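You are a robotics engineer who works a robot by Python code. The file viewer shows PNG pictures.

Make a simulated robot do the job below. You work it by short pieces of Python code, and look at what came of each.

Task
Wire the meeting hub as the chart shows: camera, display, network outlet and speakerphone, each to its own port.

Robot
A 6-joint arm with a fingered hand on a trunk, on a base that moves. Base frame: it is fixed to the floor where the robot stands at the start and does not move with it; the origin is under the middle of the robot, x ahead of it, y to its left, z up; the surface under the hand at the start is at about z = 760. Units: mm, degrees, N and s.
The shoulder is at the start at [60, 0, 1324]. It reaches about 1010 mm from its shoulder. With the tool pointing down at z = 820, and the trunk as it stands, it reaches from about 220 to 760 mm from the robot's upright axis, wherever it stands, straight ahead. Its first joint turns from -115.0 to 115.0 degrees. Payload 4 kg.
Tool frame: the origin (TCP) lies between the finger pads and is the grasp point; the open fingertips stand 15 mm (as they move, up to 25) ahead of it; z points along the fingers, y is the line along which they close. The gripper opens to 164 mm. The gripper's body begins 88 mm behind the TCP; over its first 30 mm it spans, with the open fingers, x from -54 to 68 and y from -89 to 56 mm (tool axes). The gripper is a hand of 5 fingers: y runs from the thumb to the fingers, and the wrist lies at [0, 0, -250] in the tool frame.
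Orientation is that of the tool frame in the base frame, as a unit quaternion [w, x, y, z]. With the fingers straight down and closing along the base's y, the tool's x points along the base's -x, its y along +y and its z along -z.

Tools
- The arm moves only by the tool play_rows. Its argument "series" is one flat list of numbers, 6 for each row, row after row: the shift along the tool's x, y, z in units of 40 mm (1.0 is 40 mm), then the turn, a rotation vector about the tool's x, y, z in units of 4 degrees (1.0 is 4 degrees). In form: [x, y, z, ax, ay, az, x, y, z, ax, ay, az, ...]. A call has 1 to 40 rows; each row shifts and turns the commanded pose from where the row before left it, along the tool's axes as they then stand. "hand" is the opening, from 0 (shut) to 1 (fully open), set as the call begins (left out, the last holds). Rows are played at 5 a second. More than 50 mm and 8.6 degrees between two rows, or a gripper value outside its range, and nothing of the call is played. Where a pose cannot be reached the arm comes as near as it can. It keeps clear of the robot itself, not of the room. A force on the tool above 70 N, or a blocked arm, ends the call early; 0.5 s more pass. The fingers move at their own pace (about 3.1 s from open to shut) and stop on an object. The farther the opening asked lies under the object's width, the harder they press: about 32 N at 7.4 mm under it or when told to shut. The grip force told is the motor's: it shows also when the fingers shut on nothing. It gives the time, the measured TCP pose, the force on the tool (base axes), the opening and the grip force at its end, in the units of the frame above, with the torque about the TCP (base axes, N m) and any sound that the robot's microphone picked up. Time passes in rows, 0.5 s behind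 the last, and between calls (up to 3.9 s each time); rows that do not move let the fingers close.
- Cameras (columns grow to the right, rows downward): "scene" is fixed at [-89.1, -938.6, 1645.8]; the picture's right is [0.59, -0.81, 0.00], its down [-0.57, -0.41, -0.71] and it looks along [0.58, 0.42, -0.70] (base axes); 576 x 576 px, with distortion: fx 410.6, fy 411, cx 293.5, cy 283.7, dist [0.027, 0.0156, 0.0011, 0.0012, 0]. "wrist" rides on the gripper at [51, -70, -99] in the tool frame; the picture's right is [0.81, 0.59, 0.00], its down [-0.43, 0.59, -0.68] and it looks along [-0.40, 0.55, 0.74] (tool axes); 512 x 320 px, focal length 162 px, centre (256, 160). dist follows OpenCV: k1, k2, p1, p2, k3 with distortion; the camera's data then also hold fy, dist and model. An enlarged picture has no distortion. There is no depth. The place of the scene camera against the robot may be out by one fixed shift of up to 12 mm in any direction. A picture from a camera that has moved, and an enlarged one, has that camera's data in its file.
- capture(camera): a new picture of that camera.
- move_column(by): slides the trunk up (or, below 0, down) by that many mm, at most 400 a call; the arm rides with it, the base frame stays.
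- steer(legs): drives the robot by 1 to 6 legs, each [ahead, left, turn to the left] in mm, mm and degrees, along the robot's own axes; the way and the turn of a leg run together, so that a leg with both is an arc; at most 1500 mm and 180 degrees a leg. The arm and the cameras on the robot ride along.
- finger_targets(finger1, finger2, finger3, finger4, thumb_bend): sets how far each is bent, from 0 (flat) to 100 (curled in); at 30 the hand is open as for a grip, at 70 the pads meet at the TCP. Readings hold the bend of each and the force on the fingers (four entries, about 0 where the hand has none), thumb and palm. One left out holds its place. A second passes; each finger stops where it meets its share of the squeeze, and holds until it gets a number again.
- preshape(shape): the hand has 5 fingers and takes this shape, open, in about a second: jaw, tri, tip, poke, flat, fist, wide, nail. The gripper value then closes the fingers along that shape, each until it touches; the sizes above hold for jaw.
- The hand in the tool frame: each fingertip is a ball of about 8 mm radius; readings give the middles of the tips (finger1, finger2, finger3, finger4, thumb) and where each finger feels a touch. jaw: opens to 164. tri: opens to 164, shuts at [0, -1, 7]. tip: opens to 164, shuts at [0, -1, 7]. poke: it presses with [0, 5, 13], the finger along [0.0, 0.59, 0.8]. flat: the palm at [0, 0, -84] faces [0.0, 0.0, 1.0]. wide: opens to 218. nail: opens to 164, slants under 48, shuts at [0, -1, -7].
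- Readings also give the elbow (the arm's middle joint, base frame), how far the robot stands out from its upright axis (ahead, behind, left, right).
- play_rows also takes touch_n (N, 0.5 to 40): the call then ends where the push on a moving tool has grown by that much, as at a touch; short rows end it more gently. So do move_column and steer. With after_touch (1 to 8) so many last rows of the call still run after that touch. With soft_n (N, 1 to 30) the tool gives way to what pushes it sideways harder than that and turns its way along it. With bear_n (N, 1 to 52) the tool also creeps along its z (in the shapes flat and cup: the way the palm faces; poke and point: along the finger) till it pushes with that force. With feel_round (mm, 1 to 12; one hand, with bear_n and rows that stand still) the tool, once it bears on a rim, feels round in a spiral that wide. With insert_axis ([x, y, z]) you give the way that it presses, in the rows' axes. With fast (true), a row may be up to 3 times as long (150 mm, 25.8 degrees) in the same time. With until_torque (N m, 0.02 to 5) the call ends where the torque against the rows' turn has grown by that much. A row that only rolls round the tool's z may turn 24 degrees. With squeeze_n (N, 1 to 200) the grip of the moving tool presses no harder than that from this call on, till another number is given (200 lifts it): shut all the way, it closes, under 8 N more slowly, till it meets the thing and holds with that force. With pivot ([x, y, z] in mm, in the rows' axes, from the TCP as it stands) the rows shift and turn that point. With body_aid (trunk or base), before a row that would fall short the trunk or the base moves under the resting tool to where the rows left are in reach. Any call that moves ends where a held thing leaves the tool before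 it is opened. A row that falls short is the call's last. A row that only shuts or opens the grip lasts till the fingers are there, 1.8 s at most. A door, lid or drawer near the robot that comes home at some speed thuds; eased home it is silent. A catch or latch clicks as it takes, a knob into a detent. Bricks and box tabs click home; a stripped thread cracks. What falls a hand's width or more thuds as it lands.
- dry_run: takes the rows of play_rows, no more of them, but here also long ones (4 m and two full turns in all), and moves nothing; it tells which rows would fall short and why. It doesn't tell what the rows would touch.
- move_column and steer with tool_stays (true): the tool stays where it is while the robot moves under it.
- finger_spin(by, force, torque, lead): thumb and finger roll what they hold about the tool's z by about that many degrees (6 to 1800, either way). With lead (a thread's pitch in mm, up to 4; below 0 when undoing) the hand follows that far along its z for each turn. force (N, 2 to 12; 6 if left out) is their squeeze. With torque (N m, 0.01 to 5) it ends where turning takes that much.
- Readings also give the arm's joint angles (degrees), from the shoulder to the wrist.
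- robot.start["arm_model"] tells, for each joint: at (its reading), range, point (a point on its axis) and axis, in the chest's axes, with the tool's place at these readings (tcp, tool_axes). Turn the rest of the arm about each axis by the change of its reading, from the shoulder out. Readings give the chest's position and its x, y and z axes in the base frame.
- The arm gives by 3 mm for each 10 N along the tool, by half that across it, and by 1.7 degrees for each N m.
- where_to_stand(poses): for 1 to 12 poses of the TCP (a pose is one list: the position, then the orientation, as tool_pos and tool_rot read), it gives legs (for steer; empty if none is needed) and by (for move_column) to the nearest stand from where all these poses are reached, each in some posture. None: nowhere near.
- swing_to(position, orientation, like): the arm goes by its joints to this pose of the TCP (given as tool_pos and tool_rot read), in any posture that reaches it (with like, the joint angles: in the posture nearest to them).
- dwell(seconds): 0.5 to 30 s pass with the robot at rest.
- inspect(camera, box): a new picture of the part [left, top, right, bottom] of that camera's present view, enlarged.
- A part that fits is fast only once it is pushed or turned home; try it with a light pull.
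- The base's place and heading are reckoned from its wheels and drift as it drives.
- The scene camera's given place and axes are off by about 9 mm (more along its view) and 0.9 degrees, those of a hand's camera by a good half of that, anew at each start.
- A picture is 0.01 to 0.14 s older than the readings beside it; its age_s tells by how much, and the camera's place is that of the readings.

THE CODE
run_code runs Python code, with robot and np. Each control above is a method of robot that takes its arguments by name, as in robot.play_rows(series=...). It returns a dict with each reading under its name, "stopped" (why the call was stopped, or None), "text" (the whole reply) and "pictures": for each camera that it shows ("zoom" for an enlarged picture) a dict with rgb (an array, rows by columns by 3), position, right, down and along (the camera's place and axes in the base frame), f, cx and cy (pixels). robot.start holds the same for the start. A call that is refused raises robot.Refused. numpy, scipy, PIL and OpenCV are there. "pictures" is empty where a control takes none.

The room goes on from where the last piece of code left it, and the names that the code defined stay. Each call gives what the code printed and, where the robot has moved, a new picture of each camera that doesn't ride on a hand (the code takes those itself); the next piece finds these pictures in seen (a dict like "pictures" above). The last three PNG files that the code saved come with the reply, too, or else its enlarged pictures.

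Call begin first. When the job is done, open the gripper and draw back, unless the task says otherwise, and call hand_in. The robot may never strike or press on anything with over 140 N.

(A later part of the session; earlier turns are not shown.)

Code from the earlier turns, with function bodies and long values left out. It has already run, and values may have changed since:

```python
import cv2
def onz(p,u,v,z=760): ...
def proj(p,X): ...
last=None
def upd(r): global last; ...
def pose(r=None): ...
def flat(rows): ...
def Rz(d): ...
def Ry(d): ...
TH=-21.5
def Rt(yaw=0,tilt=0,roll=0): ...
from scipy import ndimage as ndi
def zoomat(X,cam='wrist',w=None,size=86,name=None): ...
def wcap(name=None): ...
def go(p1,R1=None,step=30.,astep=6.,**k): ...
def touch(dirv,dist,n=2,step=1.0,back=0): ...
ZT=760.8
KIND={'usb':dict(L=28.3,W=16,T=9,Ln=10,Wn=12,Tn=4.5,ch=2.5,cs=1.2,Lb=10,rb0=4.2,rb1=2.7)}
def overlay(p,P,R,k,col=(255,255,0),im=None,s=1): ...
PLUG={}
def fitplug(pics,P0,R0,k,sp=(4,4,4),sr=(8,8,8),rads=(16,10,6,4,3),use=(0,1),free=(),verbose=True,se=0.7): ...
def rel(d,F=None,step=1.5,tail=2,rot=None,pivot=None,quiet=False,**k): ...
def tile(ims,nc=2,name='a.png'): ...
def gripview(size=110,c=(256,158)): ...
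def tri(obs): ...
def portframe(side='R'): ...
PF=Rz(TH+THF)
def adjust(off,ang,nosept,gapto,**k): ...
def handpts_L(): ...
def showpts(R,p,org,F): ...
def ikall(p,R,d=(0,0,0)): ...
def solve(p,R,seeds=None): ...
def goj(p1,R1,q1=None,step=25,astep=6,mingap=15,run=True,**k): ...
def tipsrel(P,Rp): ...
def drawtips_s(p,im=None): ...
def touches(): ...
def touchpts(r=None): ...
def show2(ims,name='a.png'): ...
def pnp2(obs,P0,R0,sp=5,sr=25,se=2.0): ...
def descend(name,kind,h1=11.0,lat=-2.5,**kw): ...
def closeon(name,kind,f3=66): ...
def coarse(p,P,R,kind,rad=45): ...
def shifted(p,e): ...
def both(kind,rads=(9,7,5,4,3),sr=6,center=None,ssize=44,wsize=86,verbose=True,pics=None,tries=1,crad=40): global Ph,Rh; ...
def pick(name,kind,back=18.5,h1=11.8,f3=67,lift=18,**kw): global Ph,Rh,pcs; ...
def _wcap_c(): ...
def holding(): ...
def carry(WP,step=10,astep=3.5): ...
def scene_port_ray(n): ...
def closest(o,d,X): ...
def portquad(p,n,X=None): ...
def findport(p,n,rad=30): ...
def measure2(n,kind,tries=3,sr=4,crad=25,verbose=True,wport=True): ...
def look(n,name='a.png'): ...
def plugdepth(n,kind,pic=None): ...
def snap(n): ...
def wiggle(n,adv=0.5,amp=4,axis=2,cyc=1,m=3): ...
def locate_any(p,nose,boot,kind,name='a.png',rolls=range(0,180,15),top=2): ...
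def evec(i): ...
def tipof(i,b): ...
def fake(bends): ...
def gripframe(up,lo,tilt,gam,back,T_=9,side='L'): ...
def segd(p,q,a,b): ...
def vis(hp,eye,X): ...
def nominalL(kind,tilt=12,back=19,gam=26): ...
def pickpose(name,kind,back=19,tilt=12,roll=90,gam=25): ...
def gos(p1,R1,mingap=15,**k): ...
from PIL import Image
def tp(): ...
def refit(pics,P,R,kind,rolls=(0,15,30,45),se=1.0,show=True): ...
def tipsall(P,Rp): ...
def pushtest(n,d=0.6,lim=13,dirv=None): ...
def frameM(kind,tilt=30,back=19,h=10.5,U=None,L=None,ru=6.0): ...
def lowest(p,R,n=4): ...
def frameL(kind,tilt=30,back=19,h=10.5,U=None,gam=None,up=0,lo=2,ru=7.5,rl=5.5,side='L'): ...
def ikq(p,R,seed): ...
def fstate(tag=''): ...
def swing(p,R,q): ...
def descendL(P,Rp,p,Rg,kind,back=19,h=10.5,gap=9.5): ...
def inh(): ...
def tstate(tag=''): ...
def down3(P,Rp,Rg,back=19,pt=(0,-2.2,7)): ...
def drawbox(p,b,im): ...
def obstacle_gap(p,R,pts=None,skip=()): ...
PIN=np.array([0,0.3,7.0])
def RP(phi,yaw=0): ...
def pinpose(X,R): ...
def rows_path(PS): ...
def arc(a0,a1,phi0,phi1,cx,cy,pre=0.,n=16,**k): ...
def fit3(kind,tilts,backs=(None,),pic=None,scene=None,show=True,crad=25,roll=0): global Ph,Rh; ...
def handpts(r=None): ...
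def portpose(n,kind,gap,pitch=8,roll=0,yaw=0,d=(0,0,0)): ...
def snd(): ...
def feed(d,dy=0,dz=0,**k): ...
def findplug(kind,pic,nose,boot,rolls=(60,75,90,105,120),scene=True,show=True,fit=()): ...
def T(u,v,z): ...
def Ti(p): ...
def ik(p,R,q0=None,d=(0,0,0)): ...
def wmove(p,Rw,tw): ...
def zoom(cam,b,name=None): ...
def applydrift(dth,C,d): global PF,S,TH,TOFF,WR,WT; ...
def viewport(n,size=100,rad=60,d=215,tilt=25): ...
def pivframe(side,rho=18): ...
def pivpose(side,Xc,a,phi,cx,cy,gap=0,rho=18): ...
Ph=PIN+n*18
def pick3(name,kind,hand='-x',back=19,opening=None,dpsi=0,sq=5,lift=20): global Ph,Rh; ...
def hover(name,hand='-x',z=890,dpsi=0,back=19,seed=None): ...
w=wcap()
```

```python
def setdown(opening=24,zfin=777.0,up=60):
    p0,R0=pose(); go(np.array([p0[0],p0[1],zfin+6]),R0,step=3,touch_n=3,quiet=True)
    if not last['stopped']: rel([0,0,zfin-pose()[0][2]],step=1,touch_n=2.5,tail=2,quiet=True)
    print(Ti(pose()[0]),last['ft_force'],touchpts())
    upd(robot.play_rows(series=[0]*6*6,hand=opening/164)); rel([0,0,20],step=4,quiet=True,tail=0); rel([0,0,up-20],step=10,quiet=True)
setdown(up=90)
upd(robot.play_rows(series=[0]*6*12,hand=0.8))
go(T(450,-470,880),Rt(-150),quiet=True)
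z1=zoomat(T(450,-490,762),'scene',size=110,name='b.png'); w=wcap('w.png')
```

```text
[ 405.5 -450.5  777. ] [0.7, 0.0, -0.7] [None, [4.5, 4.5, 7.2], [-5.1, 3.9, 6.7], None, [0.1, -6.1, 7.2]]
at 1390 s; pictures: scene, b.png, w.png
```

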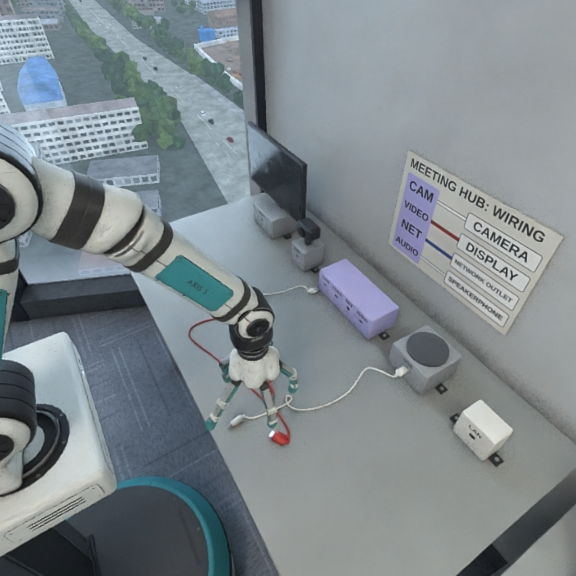

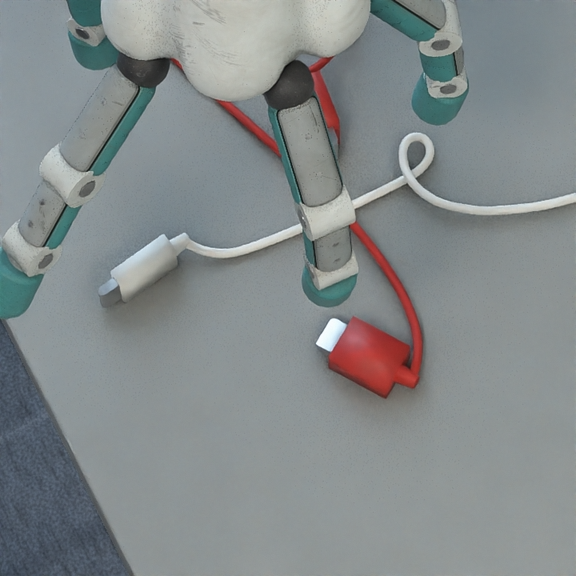

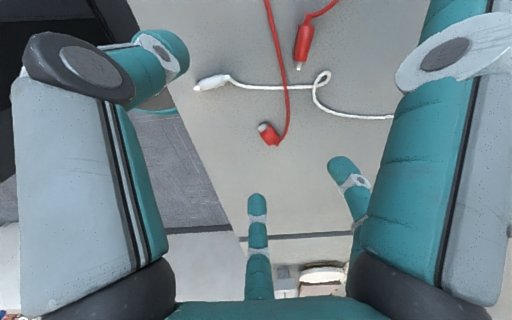

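```python
PLUG['r1']=findplug('hdmi',z1,(325,332),(416,380),rolls=(-40,-20,0,20,40))
g=zoomat(T(470,-500,770),'wrist',size=130,name='b.png')
```

```text
(49, 51) [ 457.7 -523.1  766.5] [119.    0.3  -2. ]
(48, 53) [ 457.  -524.4  769.5] [118.2   2.1  -5.7]
(46, 54) [ 456.5 -524.8  771.2] [121.   -4.2 -39.9]
(44, 54) [ 457.2 -524.4  769.6] [119.7  -2.   15.4]
=> (252, 241) [array([ 459.9, -521.8,  766.5]), array([ 457.7, -523. ,  766.5])] [119.3  -0.7  -1.2] {}
at 1390 s; pictures: a.png, b.png
```

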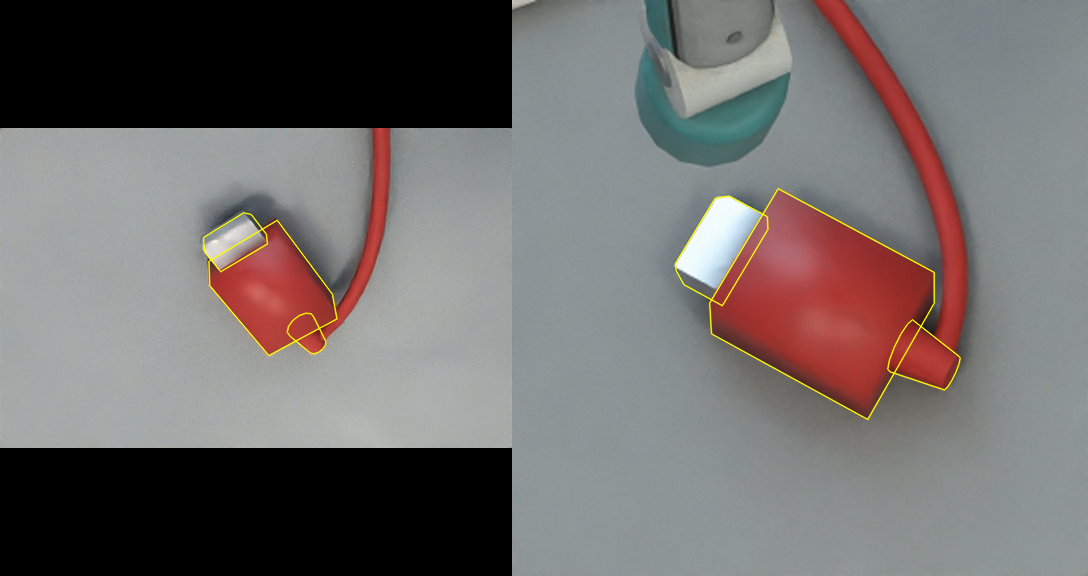

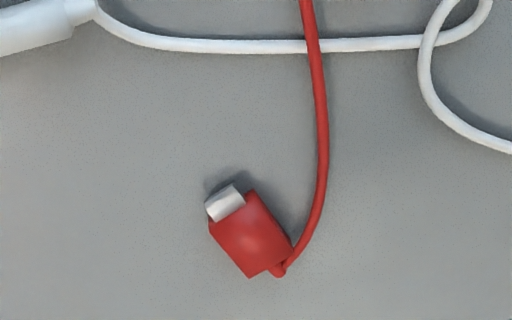

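```python
def colmask(p,kind):
    im=p['rgb'].astype(float); r,g_,b=im[...,0],im[...,1],im[...,2]
    if kind=='hdmi': return np.clip((r-(g_+b)/2-20)/40,0,1)
    if kind=='rj': return np.clip((b-(g_+r)/2-25)/40,0,1)
    L=im.mean(-1); return np.clip((L-cv2.medianBlur(L.astype(np.uint8),51)-15)/25,0,1)
def cabpt(g,uv,zs,kind,zr=(761,800)):
    m=cv2.GaussianBlur(colmask(g,kind),(0,0),3); x,y=[int(c) for c in uv]; sub=m[y-10:y+11,x-10:x+11]*np.exp(-(np.add.outer(np.arange(-10,11)**2,np.arange(-10,11)**2))/800)
    i,j=np.unravel_index(np.argmax(sub),sub.shape); uv=(x-10+j+.5,y-10+i+.5)
    ms=cv2.GaussianBlur(colmask(zs,kind),(0,0),3); Z=np.arange(*zr,0.5); X=np.array([onz(g,*uv,z) for z in Z]); U=np.array([proj(zs,x_) for x_ in X])
    v=ndi.map_coordinates(ms,[U[:,1],U[:,0]],order=1); k=np.argmax(v); return X[k],round(float(v[k]),2)
zs=zoomat(T(478,-515,765),'scene',size=50,name='a.png')
for uv in ((310,20),(316,70),(322,120),(323,160),(318,200),(305,235)):
    X,v=cabpt(g,uv,zs,'hdmi'); print(uv,Ti(X),v)
```

```text
(310, 20) [ 489.4 -458.2  761. ] 0.0
(316, 70) [ 491.9 -474.2  761. ] 0.2
(322, 120) [ 494.3 -492.   761. ] 0.82
(323, 160) [ 495.1 -507.5  761. ] 0.62
(318, 200) [ 492.1 -519.   769.5] 0.74
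(305, 235) [ 487.6 -533.4  771. ] 1.0
at 1390 s; pictures: a.png
```

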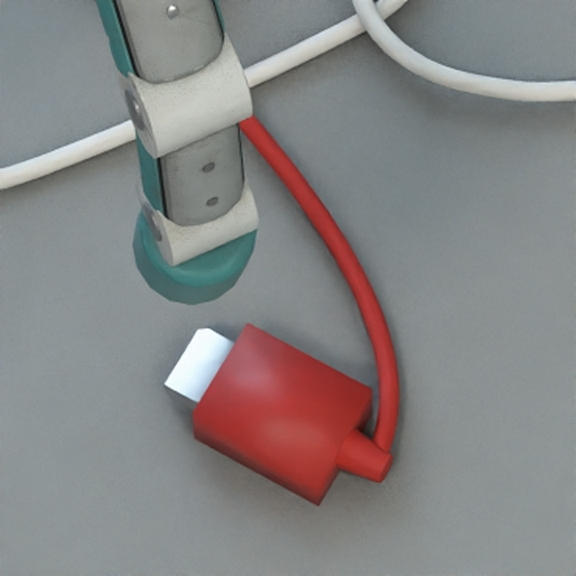

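```python
Xc=(onz(g,322,135,765)+onz(zs,325,215,765))/2; print(Ti(onz(g,322,135,765)),Ti(onz(zs,325,215,765)))
Xc=onz(g,322,135,765)
upd(robot.preshape(shape='nail')); upd(robot.play_rows(series=[0]*6*14,hand=16/164,squeeze_n=6))
Rg=Rt(-88); pt=np.array([0,-1.5,-7.]); X=np.array([Xc[0],Xc[1],ZT])
gos(X+[0,0,50]-Rg@pt,Rg,step=12,quiet=True,mingap=5); go(X+[0,0,20]-Rg@pt,Rg,step=5,tail=3,quiet=True)
g2=gripview(120,(256,150)); 
p,R=pose(); m=p+R@pt-X; rel([-m[0],-m[1],11-m[2]],step=2,touch_n=3,quiet=True); touch([0,0,-1],7,n=2.5,step=0.7); tstate()
g3=gripview(120,(256,150)); tile([g2['rgb'],g3['rgb']])
```

```text
[ 493.6 -495.4  765. ] [ 493.2 -503.4  765. ]
t 1405.7 pos [279.6, -642.3, 761.9] F [0.1, 0.3, 3.3] T [0.02, -0.07, 0.04] stop stopped in row 8: the force on the tool changed by as much as was asked; the commanded pose now lies on the row's line, as far along as the tool got J [7.7, 38.8, 0.0, 118.6, -0.5, 22.4, -9.4]
 nail w 16.4 gf 0.1 b [0.0, 72.0, 72.0, 0.0, 60.0] F [0.0, 0.0, 0.0, 0.0, 0.0] tips [10.1, 13.1, -7.8] [-10.3, 13.2, -6.9] [0.1, -16.2, -7.1] touch [None, None, None, None, None]
at 1406 s; pictures: scene, a.png
```

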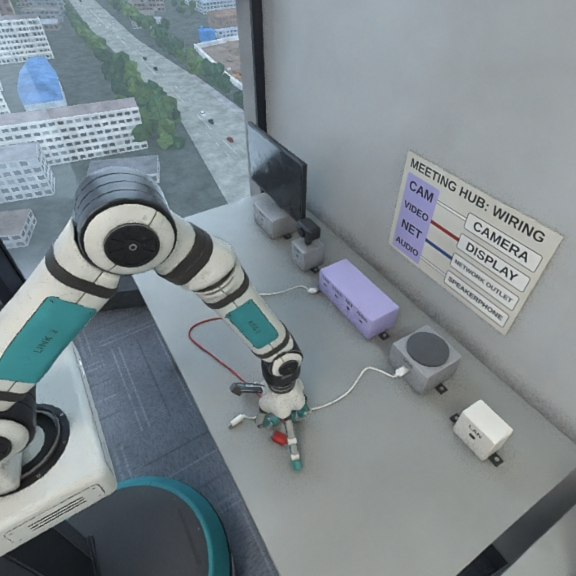

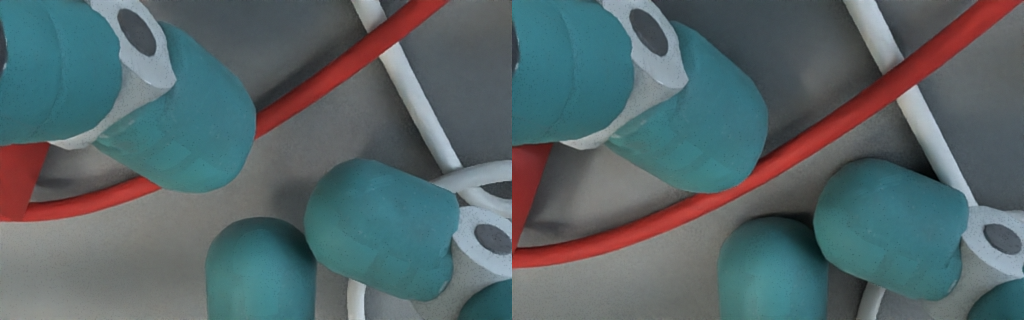

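```python
upd(robot.play_rows(series=[0]*6*8,hand=1/164,squeeze_n=6)); tstate(); print(last['mean force']); ims=[gripview(120,(256,150))['rgb']]
rel([0,0,8],step=2,quiet=True,tail=0); rel([0,0,22],step=4,quiet=True,tail=3); tstate(); ims.append(gripview(120,(256,150))['rgb']); tile(ims)
z=zoomat(T(480,-510,780),'scene',size=80,name='b.png')
```

```text
nail w 0.0 gf 6.1 b [15.0, 74.0, 74.0, 14.0, 65.0] F [2.5, 0.0, 0.0, 3.2, 0.0] tips [4.6, 4.5, -4.7] [-5.6, 4.9, -4.7] [-0.5, -6.7, -5.3] touch [[103.1, -31.8, 3.9], None, None, [-101.4, -33.3, 5.0], None]
[0.94, -0.12, 4.86]
 nail w 0.0 gf 6.5 b [27.0, 74.0, 74.0, 19.0, 65.0] F [0.0, 0.0, 0.0, 0.0, 0.0] tips [4.6, 4.5, -4.7] [-5.6, 4.9, -4.7] [0.4, -6.8, -5.2] touch [None, None, None, None, None]
at 1411 s; pictures: scene, a.png, b.png
```

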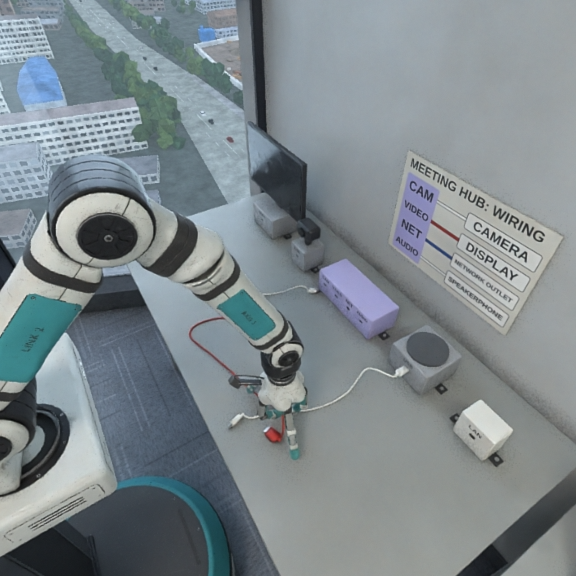

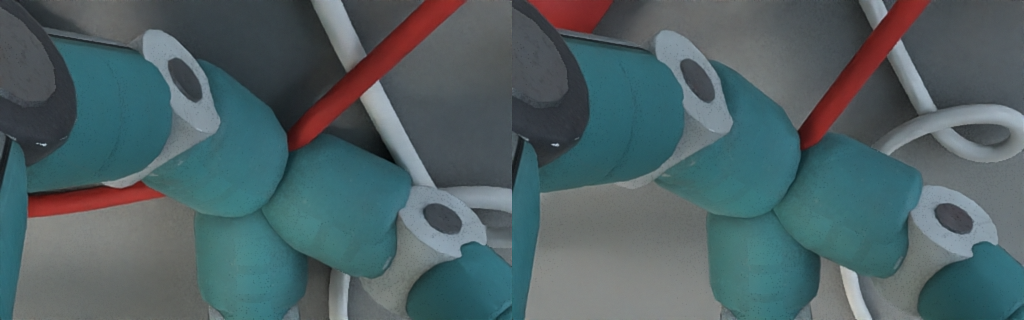

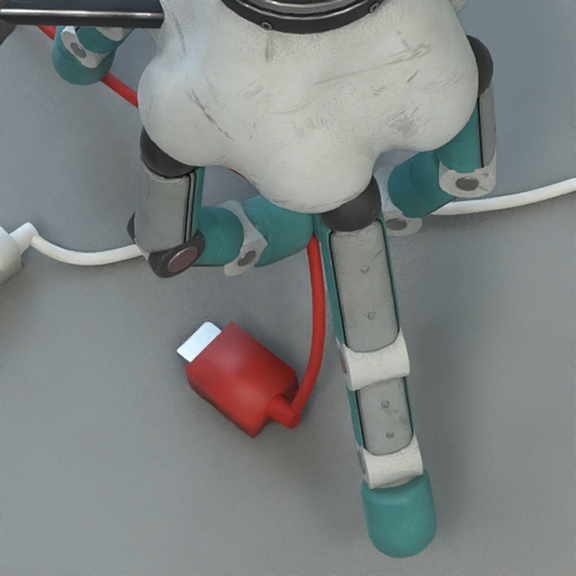

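```python
ims=[]
for dz in (25,25,25):
    rel([0,0,dz],step=4,quiet=True,tail=4); ims.append(zoomat(T(485,-520,800),'scene',size=90)['rgb'])
tstate(); print(Ti(pose()[0])); tile(ims,3); wcap('w.png');
```

```text
nail w 0.0 gf 5.6 b [27.0, 74.0, 74.0, 18.0, 65.0] F [0.0, 0.0, 0.0, 0.0, 0.0] tips [4.6, 4.5, -4.7] [-5.6, 4.9, -4.7] [0.4, -6.8, -5.2] touch [None, None, None, None, None]
[ 496.2 -496.3  866.9]
at 1419 s; pictures: scene, a.png, w.png
```

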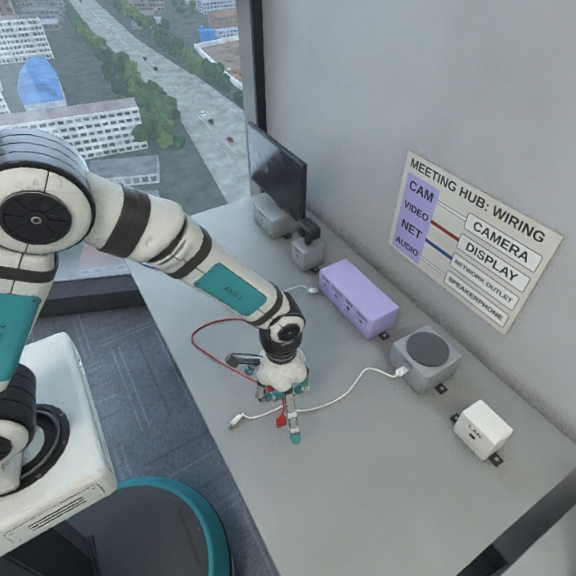

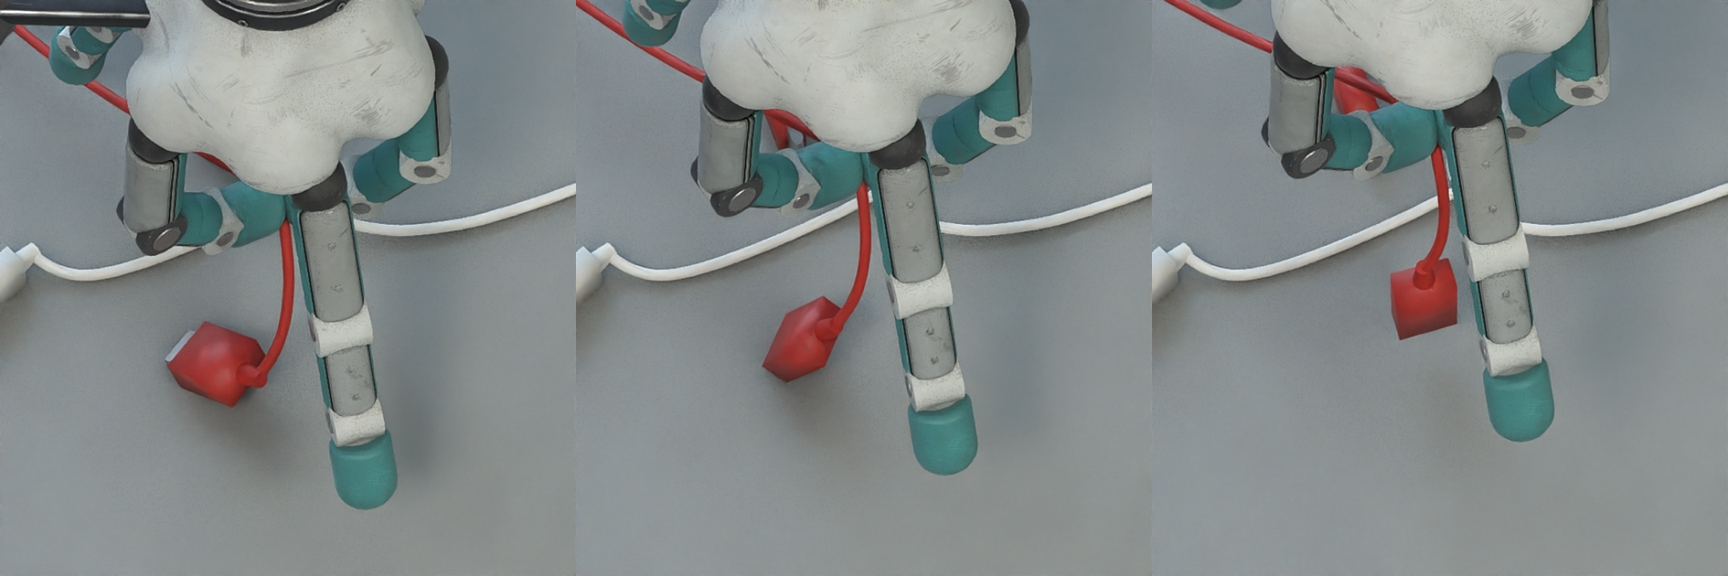

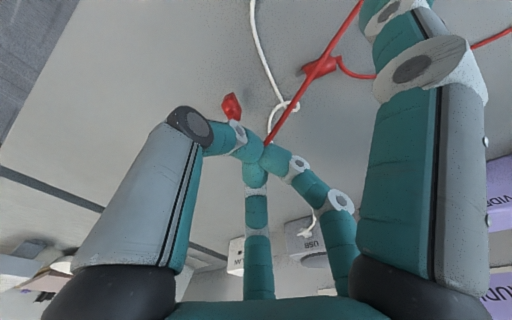

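```python
go(T(520,-440,895),Rt(-80),step=6,quiet=True,tail=0); go(T(635,-345,885),Rt(-65),step=7,astep=2,quiet=True,tail=8); upd(robot.dwell(seconds=2))
w=wcap(); X=T(640,-365,815); zs=zoomat(X,'scene',size=70); g=zoomat(X,'wrist',w=w,size=130); show2([g['rgb'],zs['rgb']])
```

```text
at 1430 s; pictures: scene, a.png
```

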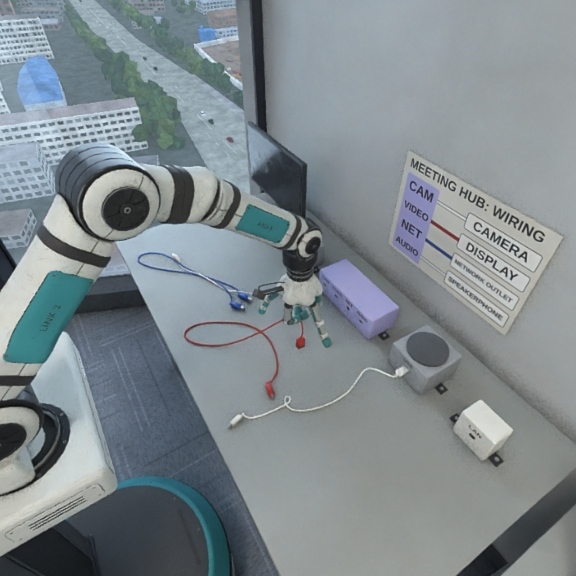

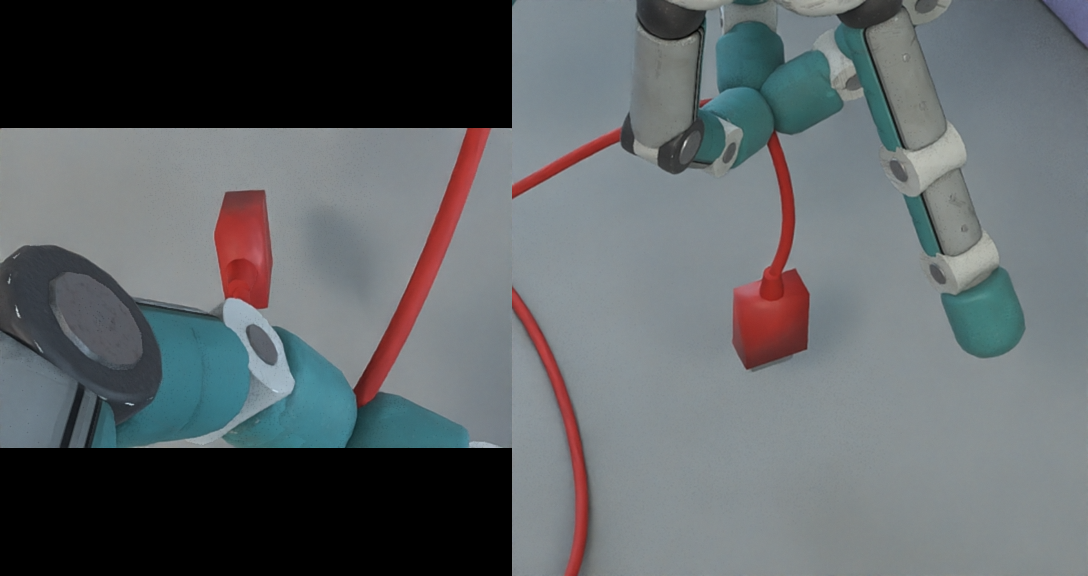

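```python
Xb=tri([(g,(239,268-128)),(zs,(772-512,290))]); print(Ti(Xb))
def hangfit(Xrear,kind,pics,yaws=range(0,180,20)):
    k=KIND[kind]; C_=[]
    for yw in yaws:
        R0=Rz(TH+yw-90)@Ry(90); P0=Xrear+[0,0,-k['L']]
        try: P,R,_=fitplug(pics,P0,R0,k,sp=(2,2,2),sr=(8,8,12),rads=(14,10,7,5,3),verbose=False,se=1.2)
        except ValueError: continue
        C_.append((fitplug.q[1],P,R,fitplug.E.copy()))
    C_.sort(key=lambda c:-c[0]); q,P,R,E=C_[0]; wd=Rz(-TH)@R[:,1]
    print([c[0] for c in C_],Ti(P),'nose dir',(Rz(-TH)@R[:,0]).round(2),'width yaw',np.degrees(np.arctan2(wd[1],wd[0])).round(1),'tip z',(P+R[:,0]*k['Ln'])[2].round(1))
    show2([overlay(p,P+e,R,k) for p,e in zip(pics,E)]); return P,R
P,R=hangfit(Xb,'hdmi',[g,zs])
```

```text
[ 628.3 -365.6  826.2]
[130, 130, 130, 88, 64, 49, 46, 39, 34] [ 629.1 -365.2  797.4] nose dir [ 0.  0. -1.] width yaw -9.1 tip z 788.4
at 1430 s; pictures: a.png
```

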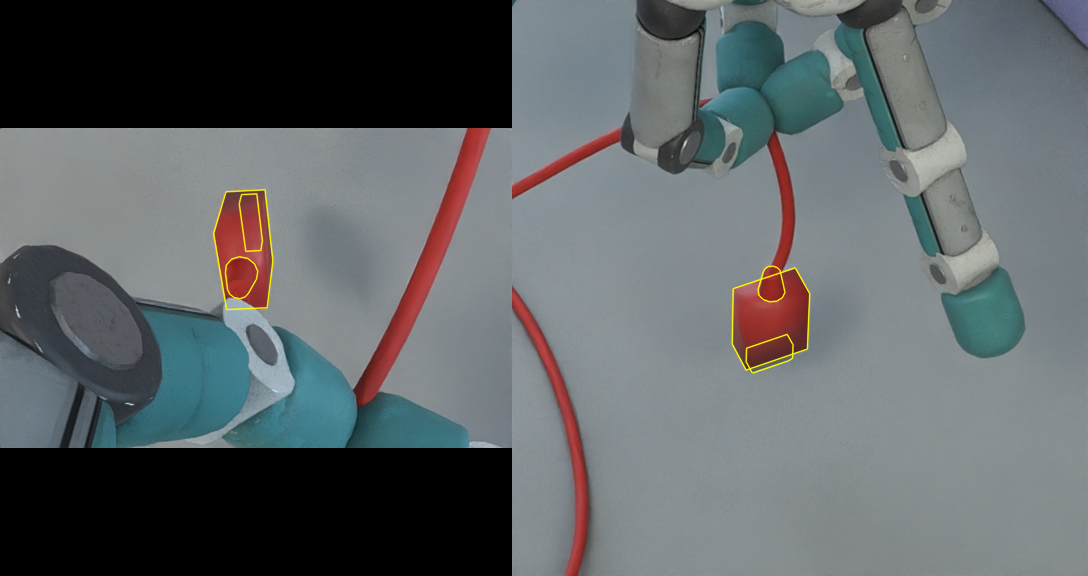

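```python
rel([60,0,-20],PF,step=4,quiet=True,tail=8)
dv=Rz(TH+171)@np.array([1.,0,0]); p0,R0=pose(); PS=[(p0,R0)]
for s,h in ((2,4),(5,8),(9,10),(14,12),(20,14),(26,17),(32,20),(38,24),(44,28),(49,32),(54,36),(58,40),(61,43),(63,45),(64,47)):
    PS.append((p0+dv*s-[0,0,h],R0))
upd(robot.play_rows(series=flat(rows_path(PS)+[[0]*6]*4))); print(Ti(pose()[0]))
w=wcap(); X=T(650,-362,780); zs=zoomat(X,'scene',size=70); g=zoomat(X,'wrist',w=w,size=160); show2([g['rgb'],zs['rgb']])
```

```text
[ 631.6 -335.8  819.1]
at 1439 s; pictures: scene, a.png
```

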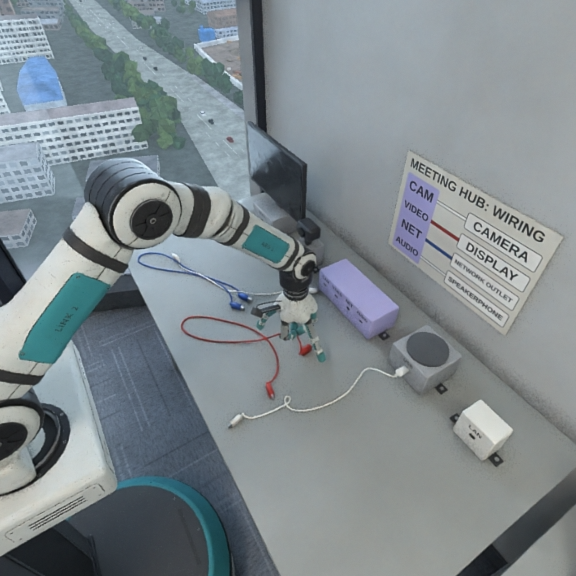

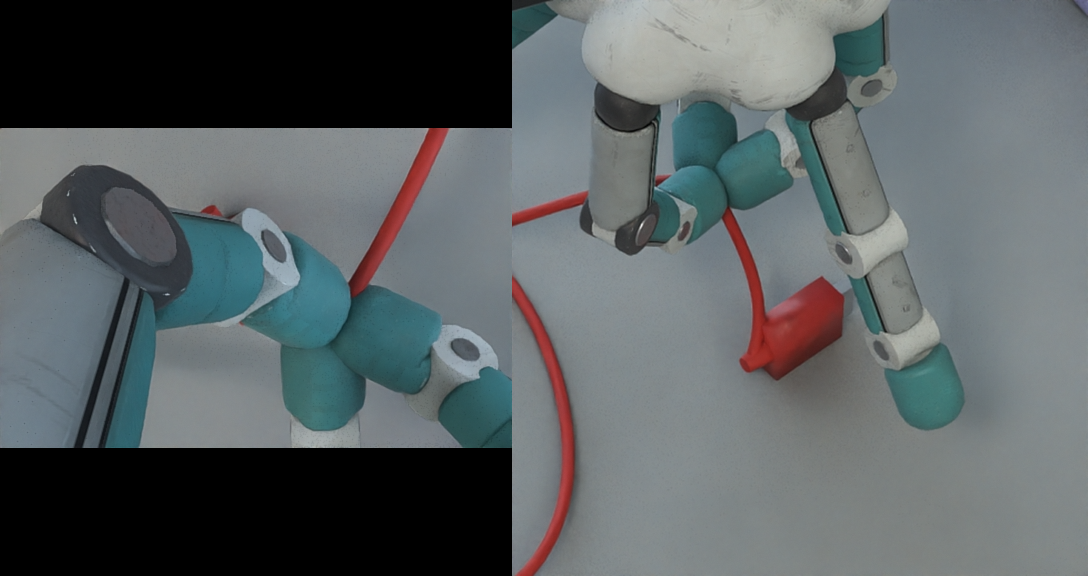

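```python
rel([-25,15,-10],PF,step=3,quiet=True,tail=2); rel([-12,10,-14],PF,step=3,quiet=True,tail=3)
z0=zoomat(X,'scene',size=70)
upd(robot.play_rows(series=[0]*6*7,hand=24/164)); rel([0,0,30],step=5,quiet=True,tail=0); rel([0,0,70],step=12,quiet=True)
upd(robot.preshape(shape='tip')); go(T(650,-330,880),Rt(-20),quiet=True)
zs=zoomat(X,'scene',size=70); tile([z0['rgb'],zs['rgb']]); wcap('w.png');
```

```text
at 1453 s; pictures: scene, a.png, w.png
```

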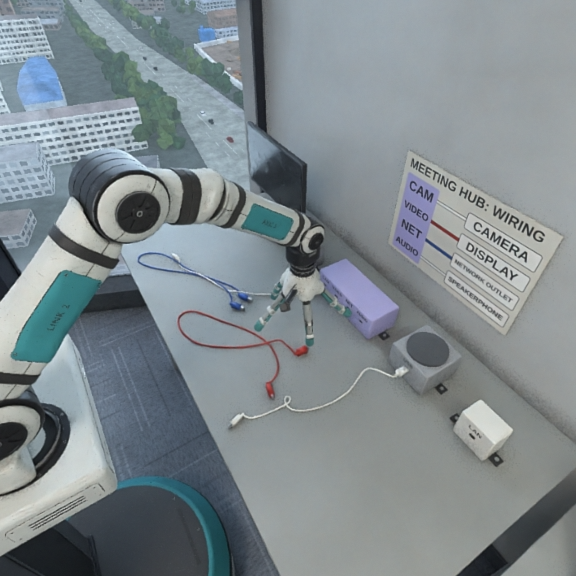

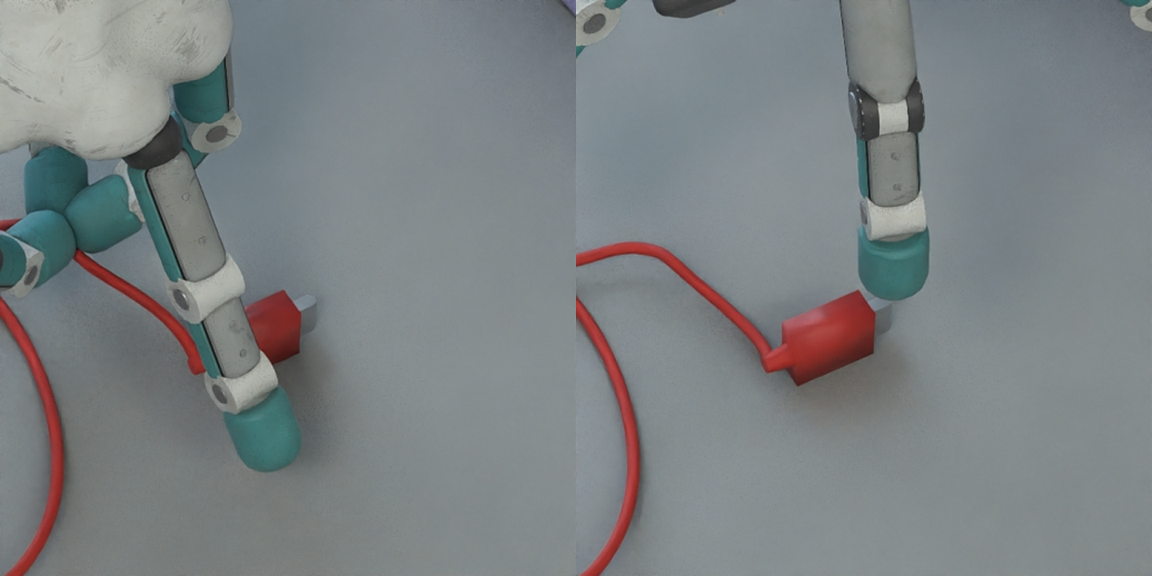

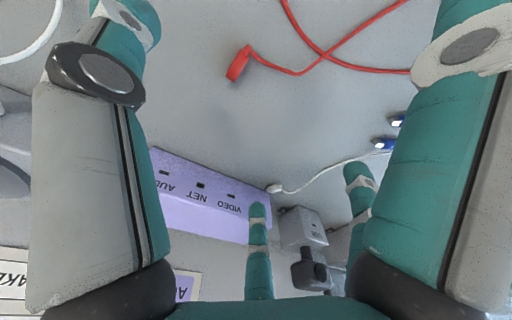

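```python
PLUG['r1']=findplug('hdmi',zs,(887-576,312),(766-576,364),rolls=(75,90,105),show=False)
hover('r1',z=850); pick3('r1','hdmi',back=18.5)
fit3('hdmi',(0,),(18.5,),pic=gripview(100,(252,152)))
```

```text
(67, 67) [ 647.6 -366.3  772.9] [-4.2 -0.3 90.5]
(67, 67) [ 648.4 -365.2  771.1] [-4.2 -0.3 90.4]
(67, 67) [ 648.3 -365.4  771.4] [-4.2 -0.4 90.5]
=> (230, 224) [array([ 647.4, -365.3,  771.4]), array([ 648.3, -365.3,  771.4])] [-3.9  0.1 89.9] {}
goj to [ -7.  41.   0.  94.  -0.  45. -79.] rows 4 gap (67.5, 'f4tip', 'hub')
t 1453.9 pos [451.2, -568.0, 850.5] F [-0.17, 0.63, -0.18] T [0.02, -0.03, 0.04] stop None J [-7.2, 41.0, 0.0, 94.2, 0.0, 44.6, -78.9]
   err [-0.1  1.   0.5]
t 1466.7 pos [453.8, -567.4, 777.7] F [0.0, -0.2, 0.8] T [0.01, 0.0, 0.0] stop stopped in row 9: the force on the tool changed by as much as was asked; the commanded pose now lies on the row's line, as far along as the tool got J [-7.1, 49.4, 0.0, 92.0, 0.5, 38.5, -79.7]
[[-29.9  18.8  11. ]
 [ -7.   18.5  10.5]
 [-16.8 -17.6   9. ]] [0.0, 0.0, 0.0, 0.0, 0.0, 0.0] [None, None, None, None, None]
closed tip w 8.2 gf 5.2 b [21.0, 68.0, 67.0, 17.0, 68.0] F [0.1, 3.5, 2.6, 0.1, 5.4] tips [5.6, 9.0, 8.5] [-7.7, 11.0, 6.6] [0.2, -14.2, 7.2] touch [None, [3.4, 4.4, 7.2], [-6.8, 6.0, 6.4], None, [1.5, -7.4, 7.4]]
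lifted tip w 8.1 gf 5.5 b [23.0, 68.0, 67.0, 18.0, 68.0] F [0.1, 4.3, 2.4, 0.0, 5.1] tips [5.0, 8.7, 8.3] [-7.7, 11.0, 6.6] [0.2, -14.2, 7.2] touch [None, [3.5, 4.1, 7.1], [-5.5, 7.0, 6.2], None, [0.3, -8.1, 7.2]]
[(18, 31)] tilt 1.8 ny -3.6 zt [0.06, -1.0, -0.05] pinch in plug [-12.7  -3.2  -0. ] Ph [-12.8  -2.3   4.1]
at 1472 s; pictures: scene, a.png
```

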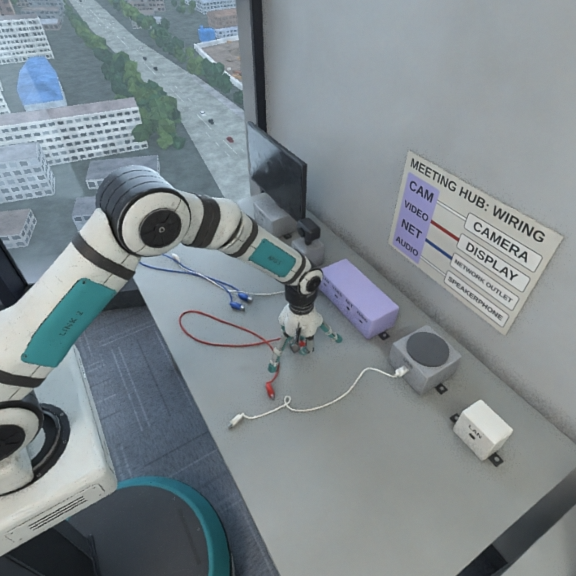

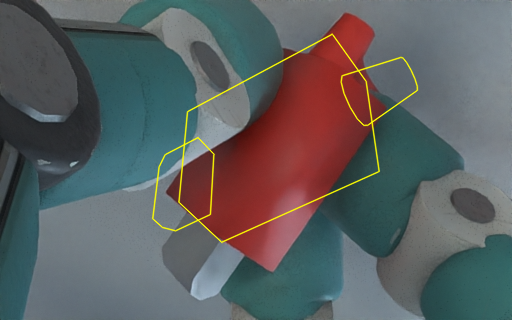

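```python
Rh=np.array([[-1,0,0],[0,0,-1],[0,-1,0.]])
fit3('hdmi',(-15,-25,-35,-45),(15,18.5),pic=fit3.g,show=False); zs=zoomat(pose()[0],'scene',size=50); show2([fit3.im,zs['rgb']])
```

```text
[(114, 122), (108, 126), (93, 105), (35, 59)] tilt -35.1 ny 7.4 zt [-0.14, -0.99, -0.03] pinch in plug [-17.8  -4.3   0. ] Ph [-11.9   0.4  -6.7]
at 1472 s; pictures: a.png
```

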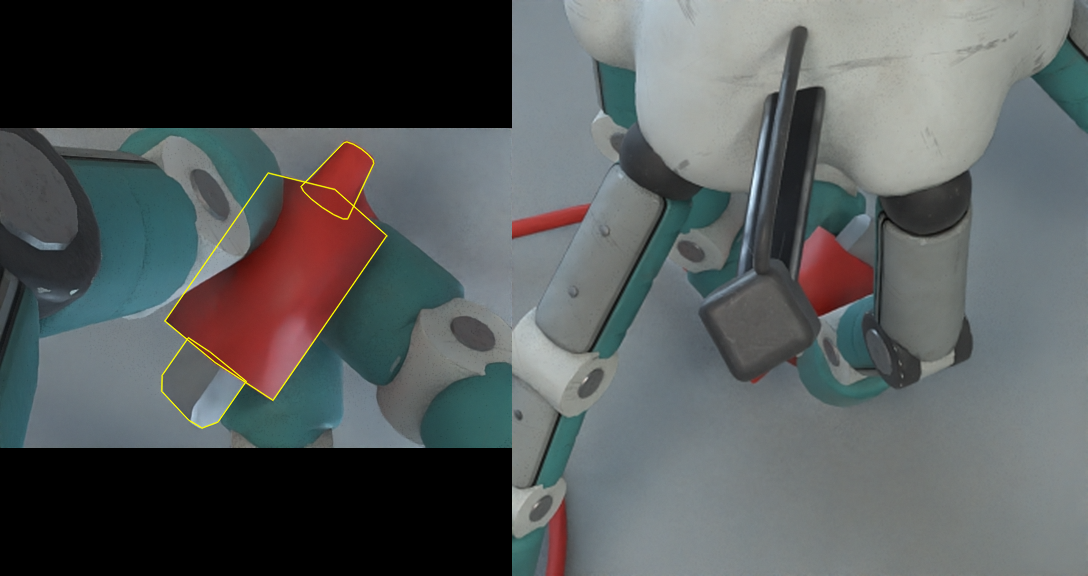

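```python
go(T(632,-378,800),Rt(-68),step=5,astep=4,quiet=True,tail=2)
setdown(opening=26,zfin=777.5,up=90)
upd(robot.play_rows(series=[0]*6*10,hand=0.7))
X=T(640,-390,770); zs=zoomat(X,'scene',size=70); g=zoomat(X,'wrist',size=120); show2([g['rgb'],zs['rgb']])
```

```text
[ 632.9 -378.3  777.7] [-1.1, 0.9, 2.2] [None, [3.1, 4.2, 7.5], [-5.3, 6.7, 6.5], None, [1.7, -8.7, 7.5]]
at 1489 s; pictures: scene, a.png
```

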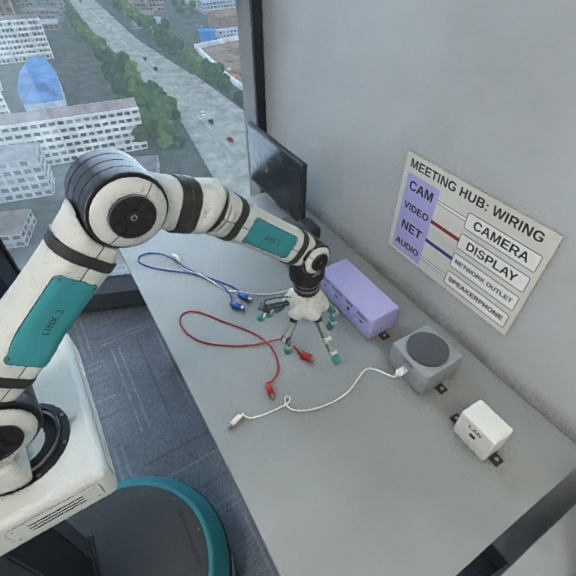

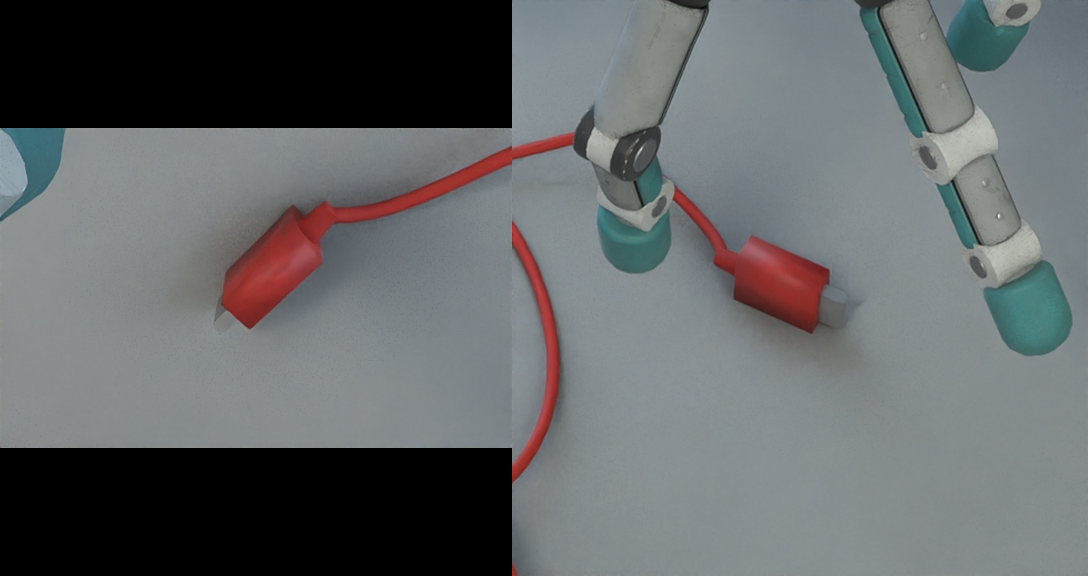

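```python
PLUG['r1']=findplug('hdmi',zs,(846-512,308),(716-512,259),rolls=(75,90,105),show=False)
pick3('r1','hdmi',back=19)
fit3('hdmi',(-15,0),(19,),pic=gripview(100,(252,152)))
```

```text
(67, 69) [ 640.9 -397.1  771.5] [-60.4  -0.1  90.6]
(67, 69) [ 640.2 -398.   773.1] [-60.3   0.   91. ]
(66, 68) [ 641.  -396.8  771. ] [-60.3  -0.   90.6]
=> (209, 208) [array([ 641.2, -396.4,  771.4]), array([ 640.9, -397. ,  771.4])] [-60.2   0.2  90.1] {}
t 1501.4 pos [449.8, -583.8, 775.9] F [-0.1, 0.2, 1.4] T [0.0, 0.0, 0.0] stop None J [-5.5, 49.7, 0.0, 91.7, 0.2, 38.3, -24.6]
[[-31.7  16.    9.2]
 [ -8.8  17.4   7.9]
 [-20.1 -19.1   8.4]] [0.0, 0.0, 1.2, 0.0, 0.1, 0.1] [None, None, [-11.3, 13.9, 16.0], None, None]
closed tip w 9.4 gf 5.2 b [20.0, 67.0, 67.0, 17.0, 68.0] F [0.0, 3.6, 2.3, 0.1, 5.7] tips [7.9, 11.7, 6.8] [-8.9, 10.3, 7.1] [-0.5, -13.1, 7.5] touch [None, [7.5, 4.9, 8.1], [-7.8, 4.7, 6.4], None, [0.4, -7.6, 7.4]]
lifted tip w 8.7 gf 5.4 b [24.0, 67.0, 67.0, 17.0, 68.0] F [0.0, 3.4, 2.5, 0.1, 5.8] tips [7.5, 10.7, 6.8] [-8.9, 10.3, 7.1] [-0.5, -13.1, 7.5] touch [None, [7.7, 3.6, 7.2], [-7.9, 5.9, 6.9], None, [0.1, -7.3, 7.6]]
[(84, 89), (82, 90)] tilt -2.0 ny 1.8 zt [-0.03, -1.0, 0.01] pinch in plug [-19.7  -2.3  -0. ] Ph [-19.6  -0.2   4.1]
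at 1508 s; pictures: scene, a.png
```

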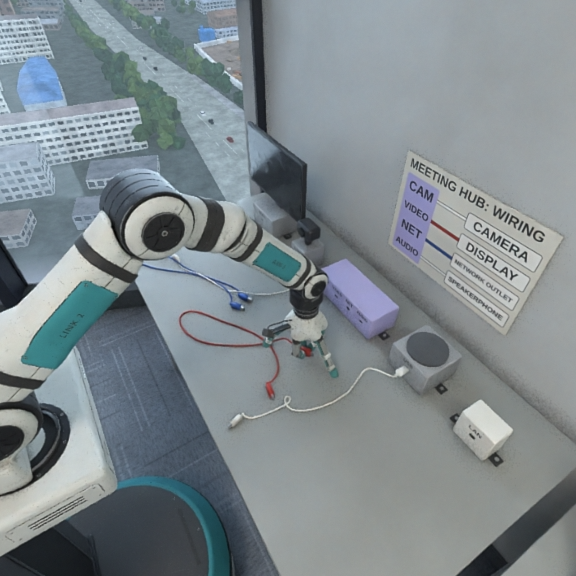

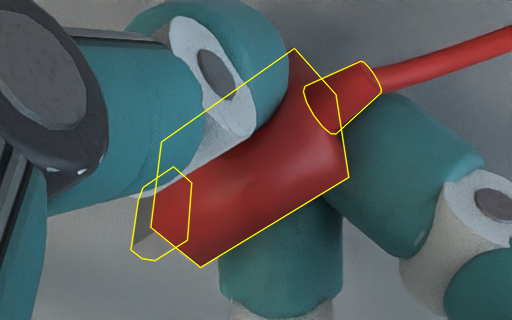

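```python
def corners(kind):
    k=KIND[kind]; sg=1 if Rh[:,1]@np.array([fit3.sx*np.sin(tilt_()),0,-np.cos(tilt_())])>0 else -1
    c=Rh.T@(PIN*[1,0,1]+[0,Ph[1],0]-Ph); bk=-c[0]; of=sg*c[1]
    return [(bk+k['Ln'],k['Wn']/2-k['cs']-of),(bk+k['Ln']-k['ch'],k['Wn']/2-of),(bk,k['W']/2-of)]
def tilt_(): return np.arctan2(Rh[2,0],fit3.sx*Rh[0,0])
def pivp(a,phi,CO,zc=830,uc=818.5,gap=0,du=0,side='left',rho=None):
    rho=np.interp(phi,[-15,10,42],[22,16,11]) if rho is None else rho
    Fr,H=pivframe(side,rho); R=Fr@Ry(phi)@H; ar=np.radians(a); cx,cy=CO[0]
    reach=max(x*np.cos(ar)+y*np.sin(ar) for x,y in CO)
    X=T(uc+du,-190.2 if side=='left' else -416.2,zc)+Fr@[-reach-gap,0,cx*np.sin(ar)-cy*np.cos(ar)]; return X-R@PIN,R
CO=corners('hdmi'); print(CO)
for a,phi,zc in ((40,42,830),(58,42,828),(58,10,822),(70,-15,820)):
    p,R=pivp(a,phi,CO,zc); print(a,phi,obstacle_gap(p,R),ikall(p,R)[0])
p0,R0=pose(); go(p0+[0,0,80],R0,step=12,quiet=True)
p,R=pivp(40,42,CO,860,gap=15,du=-55); goj(p,R,q1=ikq(p,R,[-10,60,0,60,55,50,-30]),step=15,astep=5,mingap=15)
p,R=pivp(40,42,CO,830,gap=6,du=-20); gos(p,R,step=8,quiet=True,mingap=5)
p,R=pivp(40,42,CO,830,gap=4); go(p,R,step=3,quiet=True,touch_n=3,tail=3); tstate()
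zs=zoomat(T(815,-200,830),'scene',size=70); g=gripview(160,(240,160)); show2([g['rgb'],zs['rgb']])
```

```text
[(np.float64(28.676462938551662), np.float64(8.324340600511029)), (np.float64(26.676462938551662), np.float64(9.324340600511029)), (np.float64(19.676462938551662), np.float64(12.82434060051103))]
40 42 (2.1, 'f3dip', 'hub') [-8.0, 75.0, 0.0, 42.0, 50.0, 58.0, -22.0, 0]
58 42 (7.7, 'f3tip', 'hub') [-8.0, 73.0, 0.0, 43.0, 50.0, 58.0, -23.0, 0]
58 10 (5.4, 'f3tip', 'hub') [-18.0, 67.0, 0.0, 49.0, 6.0, 46.0, 13.0, 0]
70 -15 (4.3, 'f3tip', 'hub') [-27.0, 73.0, 0.0, 40.0, -28.0, 58.0, 42.0, 0]
goj to [-10.  60.   0.  65.  55.  51. -29.] rows 19 gap (36.6, 'f4tip', 'table')
t 1513.5 pos [652.5, -419.1, 877.7] F [0.3, 0.07, -0.09] T [0.02, 0.0, 0.03] stop None J [-9.8, 59.5, 0.0, 66.2, 55.3, 50.7, -30.1]
   err [1.4 1.4 0.8]
Traceback (most recent call last):
  File "code198", line 16, in <module>
    p,R=pivp(40,42,CO,830,gap=6,du=-20); gos(p,R,step=8,quiet=True,mingap=5)
                                         ~~~^^^^^^^^^^^^^^^^^^^^^^^^^^^^^^^^
  File "code103", line 5, in gos
    if g[0]<mingap: raise RuntimeError(f'too near {g}')
                    ^^^^^^^^^^^^^^^^^^^^^^^^^^^^^^^^^^^
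RuntimeError: too near (3.0, 'f3dip', 'hub')
at 1514 s; pictures: scene
```

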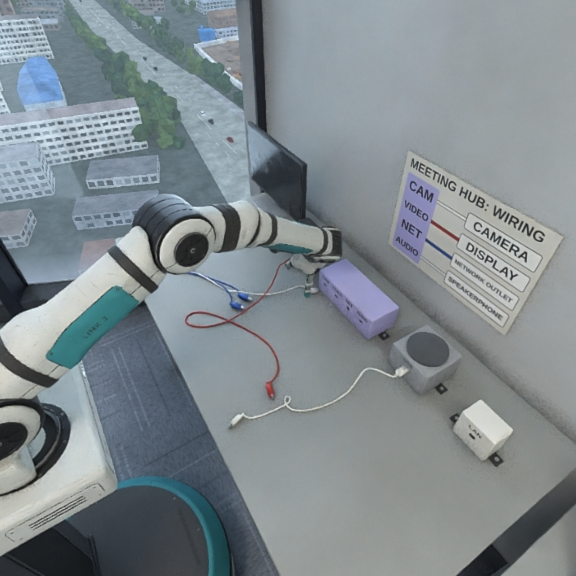

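```python
p,R=pivp(40,42,CO,837,gap=6,du=-20); gos(p,R,step=8,quiet=True,mingap=5)
p,R=pivp(40,42,CO,833,gap=4); go(p,R,step=3,quiet=True,touch_n=3,tail=3); tstate(); print(last['mean force'])
zs=zoomat(T(815,-200,830),'scene',size=70); g=gripview(160,(240,160)); show2([g['rgb'],zs['rgb']])
```

```text
t 1517.6 pos [698.5, -448.7, 849.4] F [0.3, 0.8, -0.5] T [0.01, -0.01, 0.0] stop stopped in row 9: the force on the tool changed by as much as was asked; the commanded pose now lies on the row's line, as far along as the tool got J [-8.4, 73.7, 0.0, 43.3, 50.0, 57.2, -22.2]
   err [ 0.2  2.2 -0.5] [0.  0.2 0. ]
 tip w 8.0 gf 4.6 b [24.0, 68.0, 67.0, 15.0, 68.0] F [0.0, 4.2, 1.6, 0.0, 5.7] tips [7.5, 10.7, 6.8] [-7.9, 11.1, 7.0] [-0.5, -13.1, 7.5] touch [None, [6.6, 4.4, 7.9], [-6.8, 5.2, 6.6], None, [-0.9, -6.3, 7.3]]
Traceback (most recent call last):
  File "code199", line 2, in <module>
    p,R=pivp(40,42,CO,833,gap=4); go(p,R,step=3,quiet=True,touch_n=3,tail=3); tstate(); print(last['mean force'])
                                                                                              ~~~~^^^^^^^^^^^^^^
KeyError: 'mean force'
at 1518 s; pictures: scene
```

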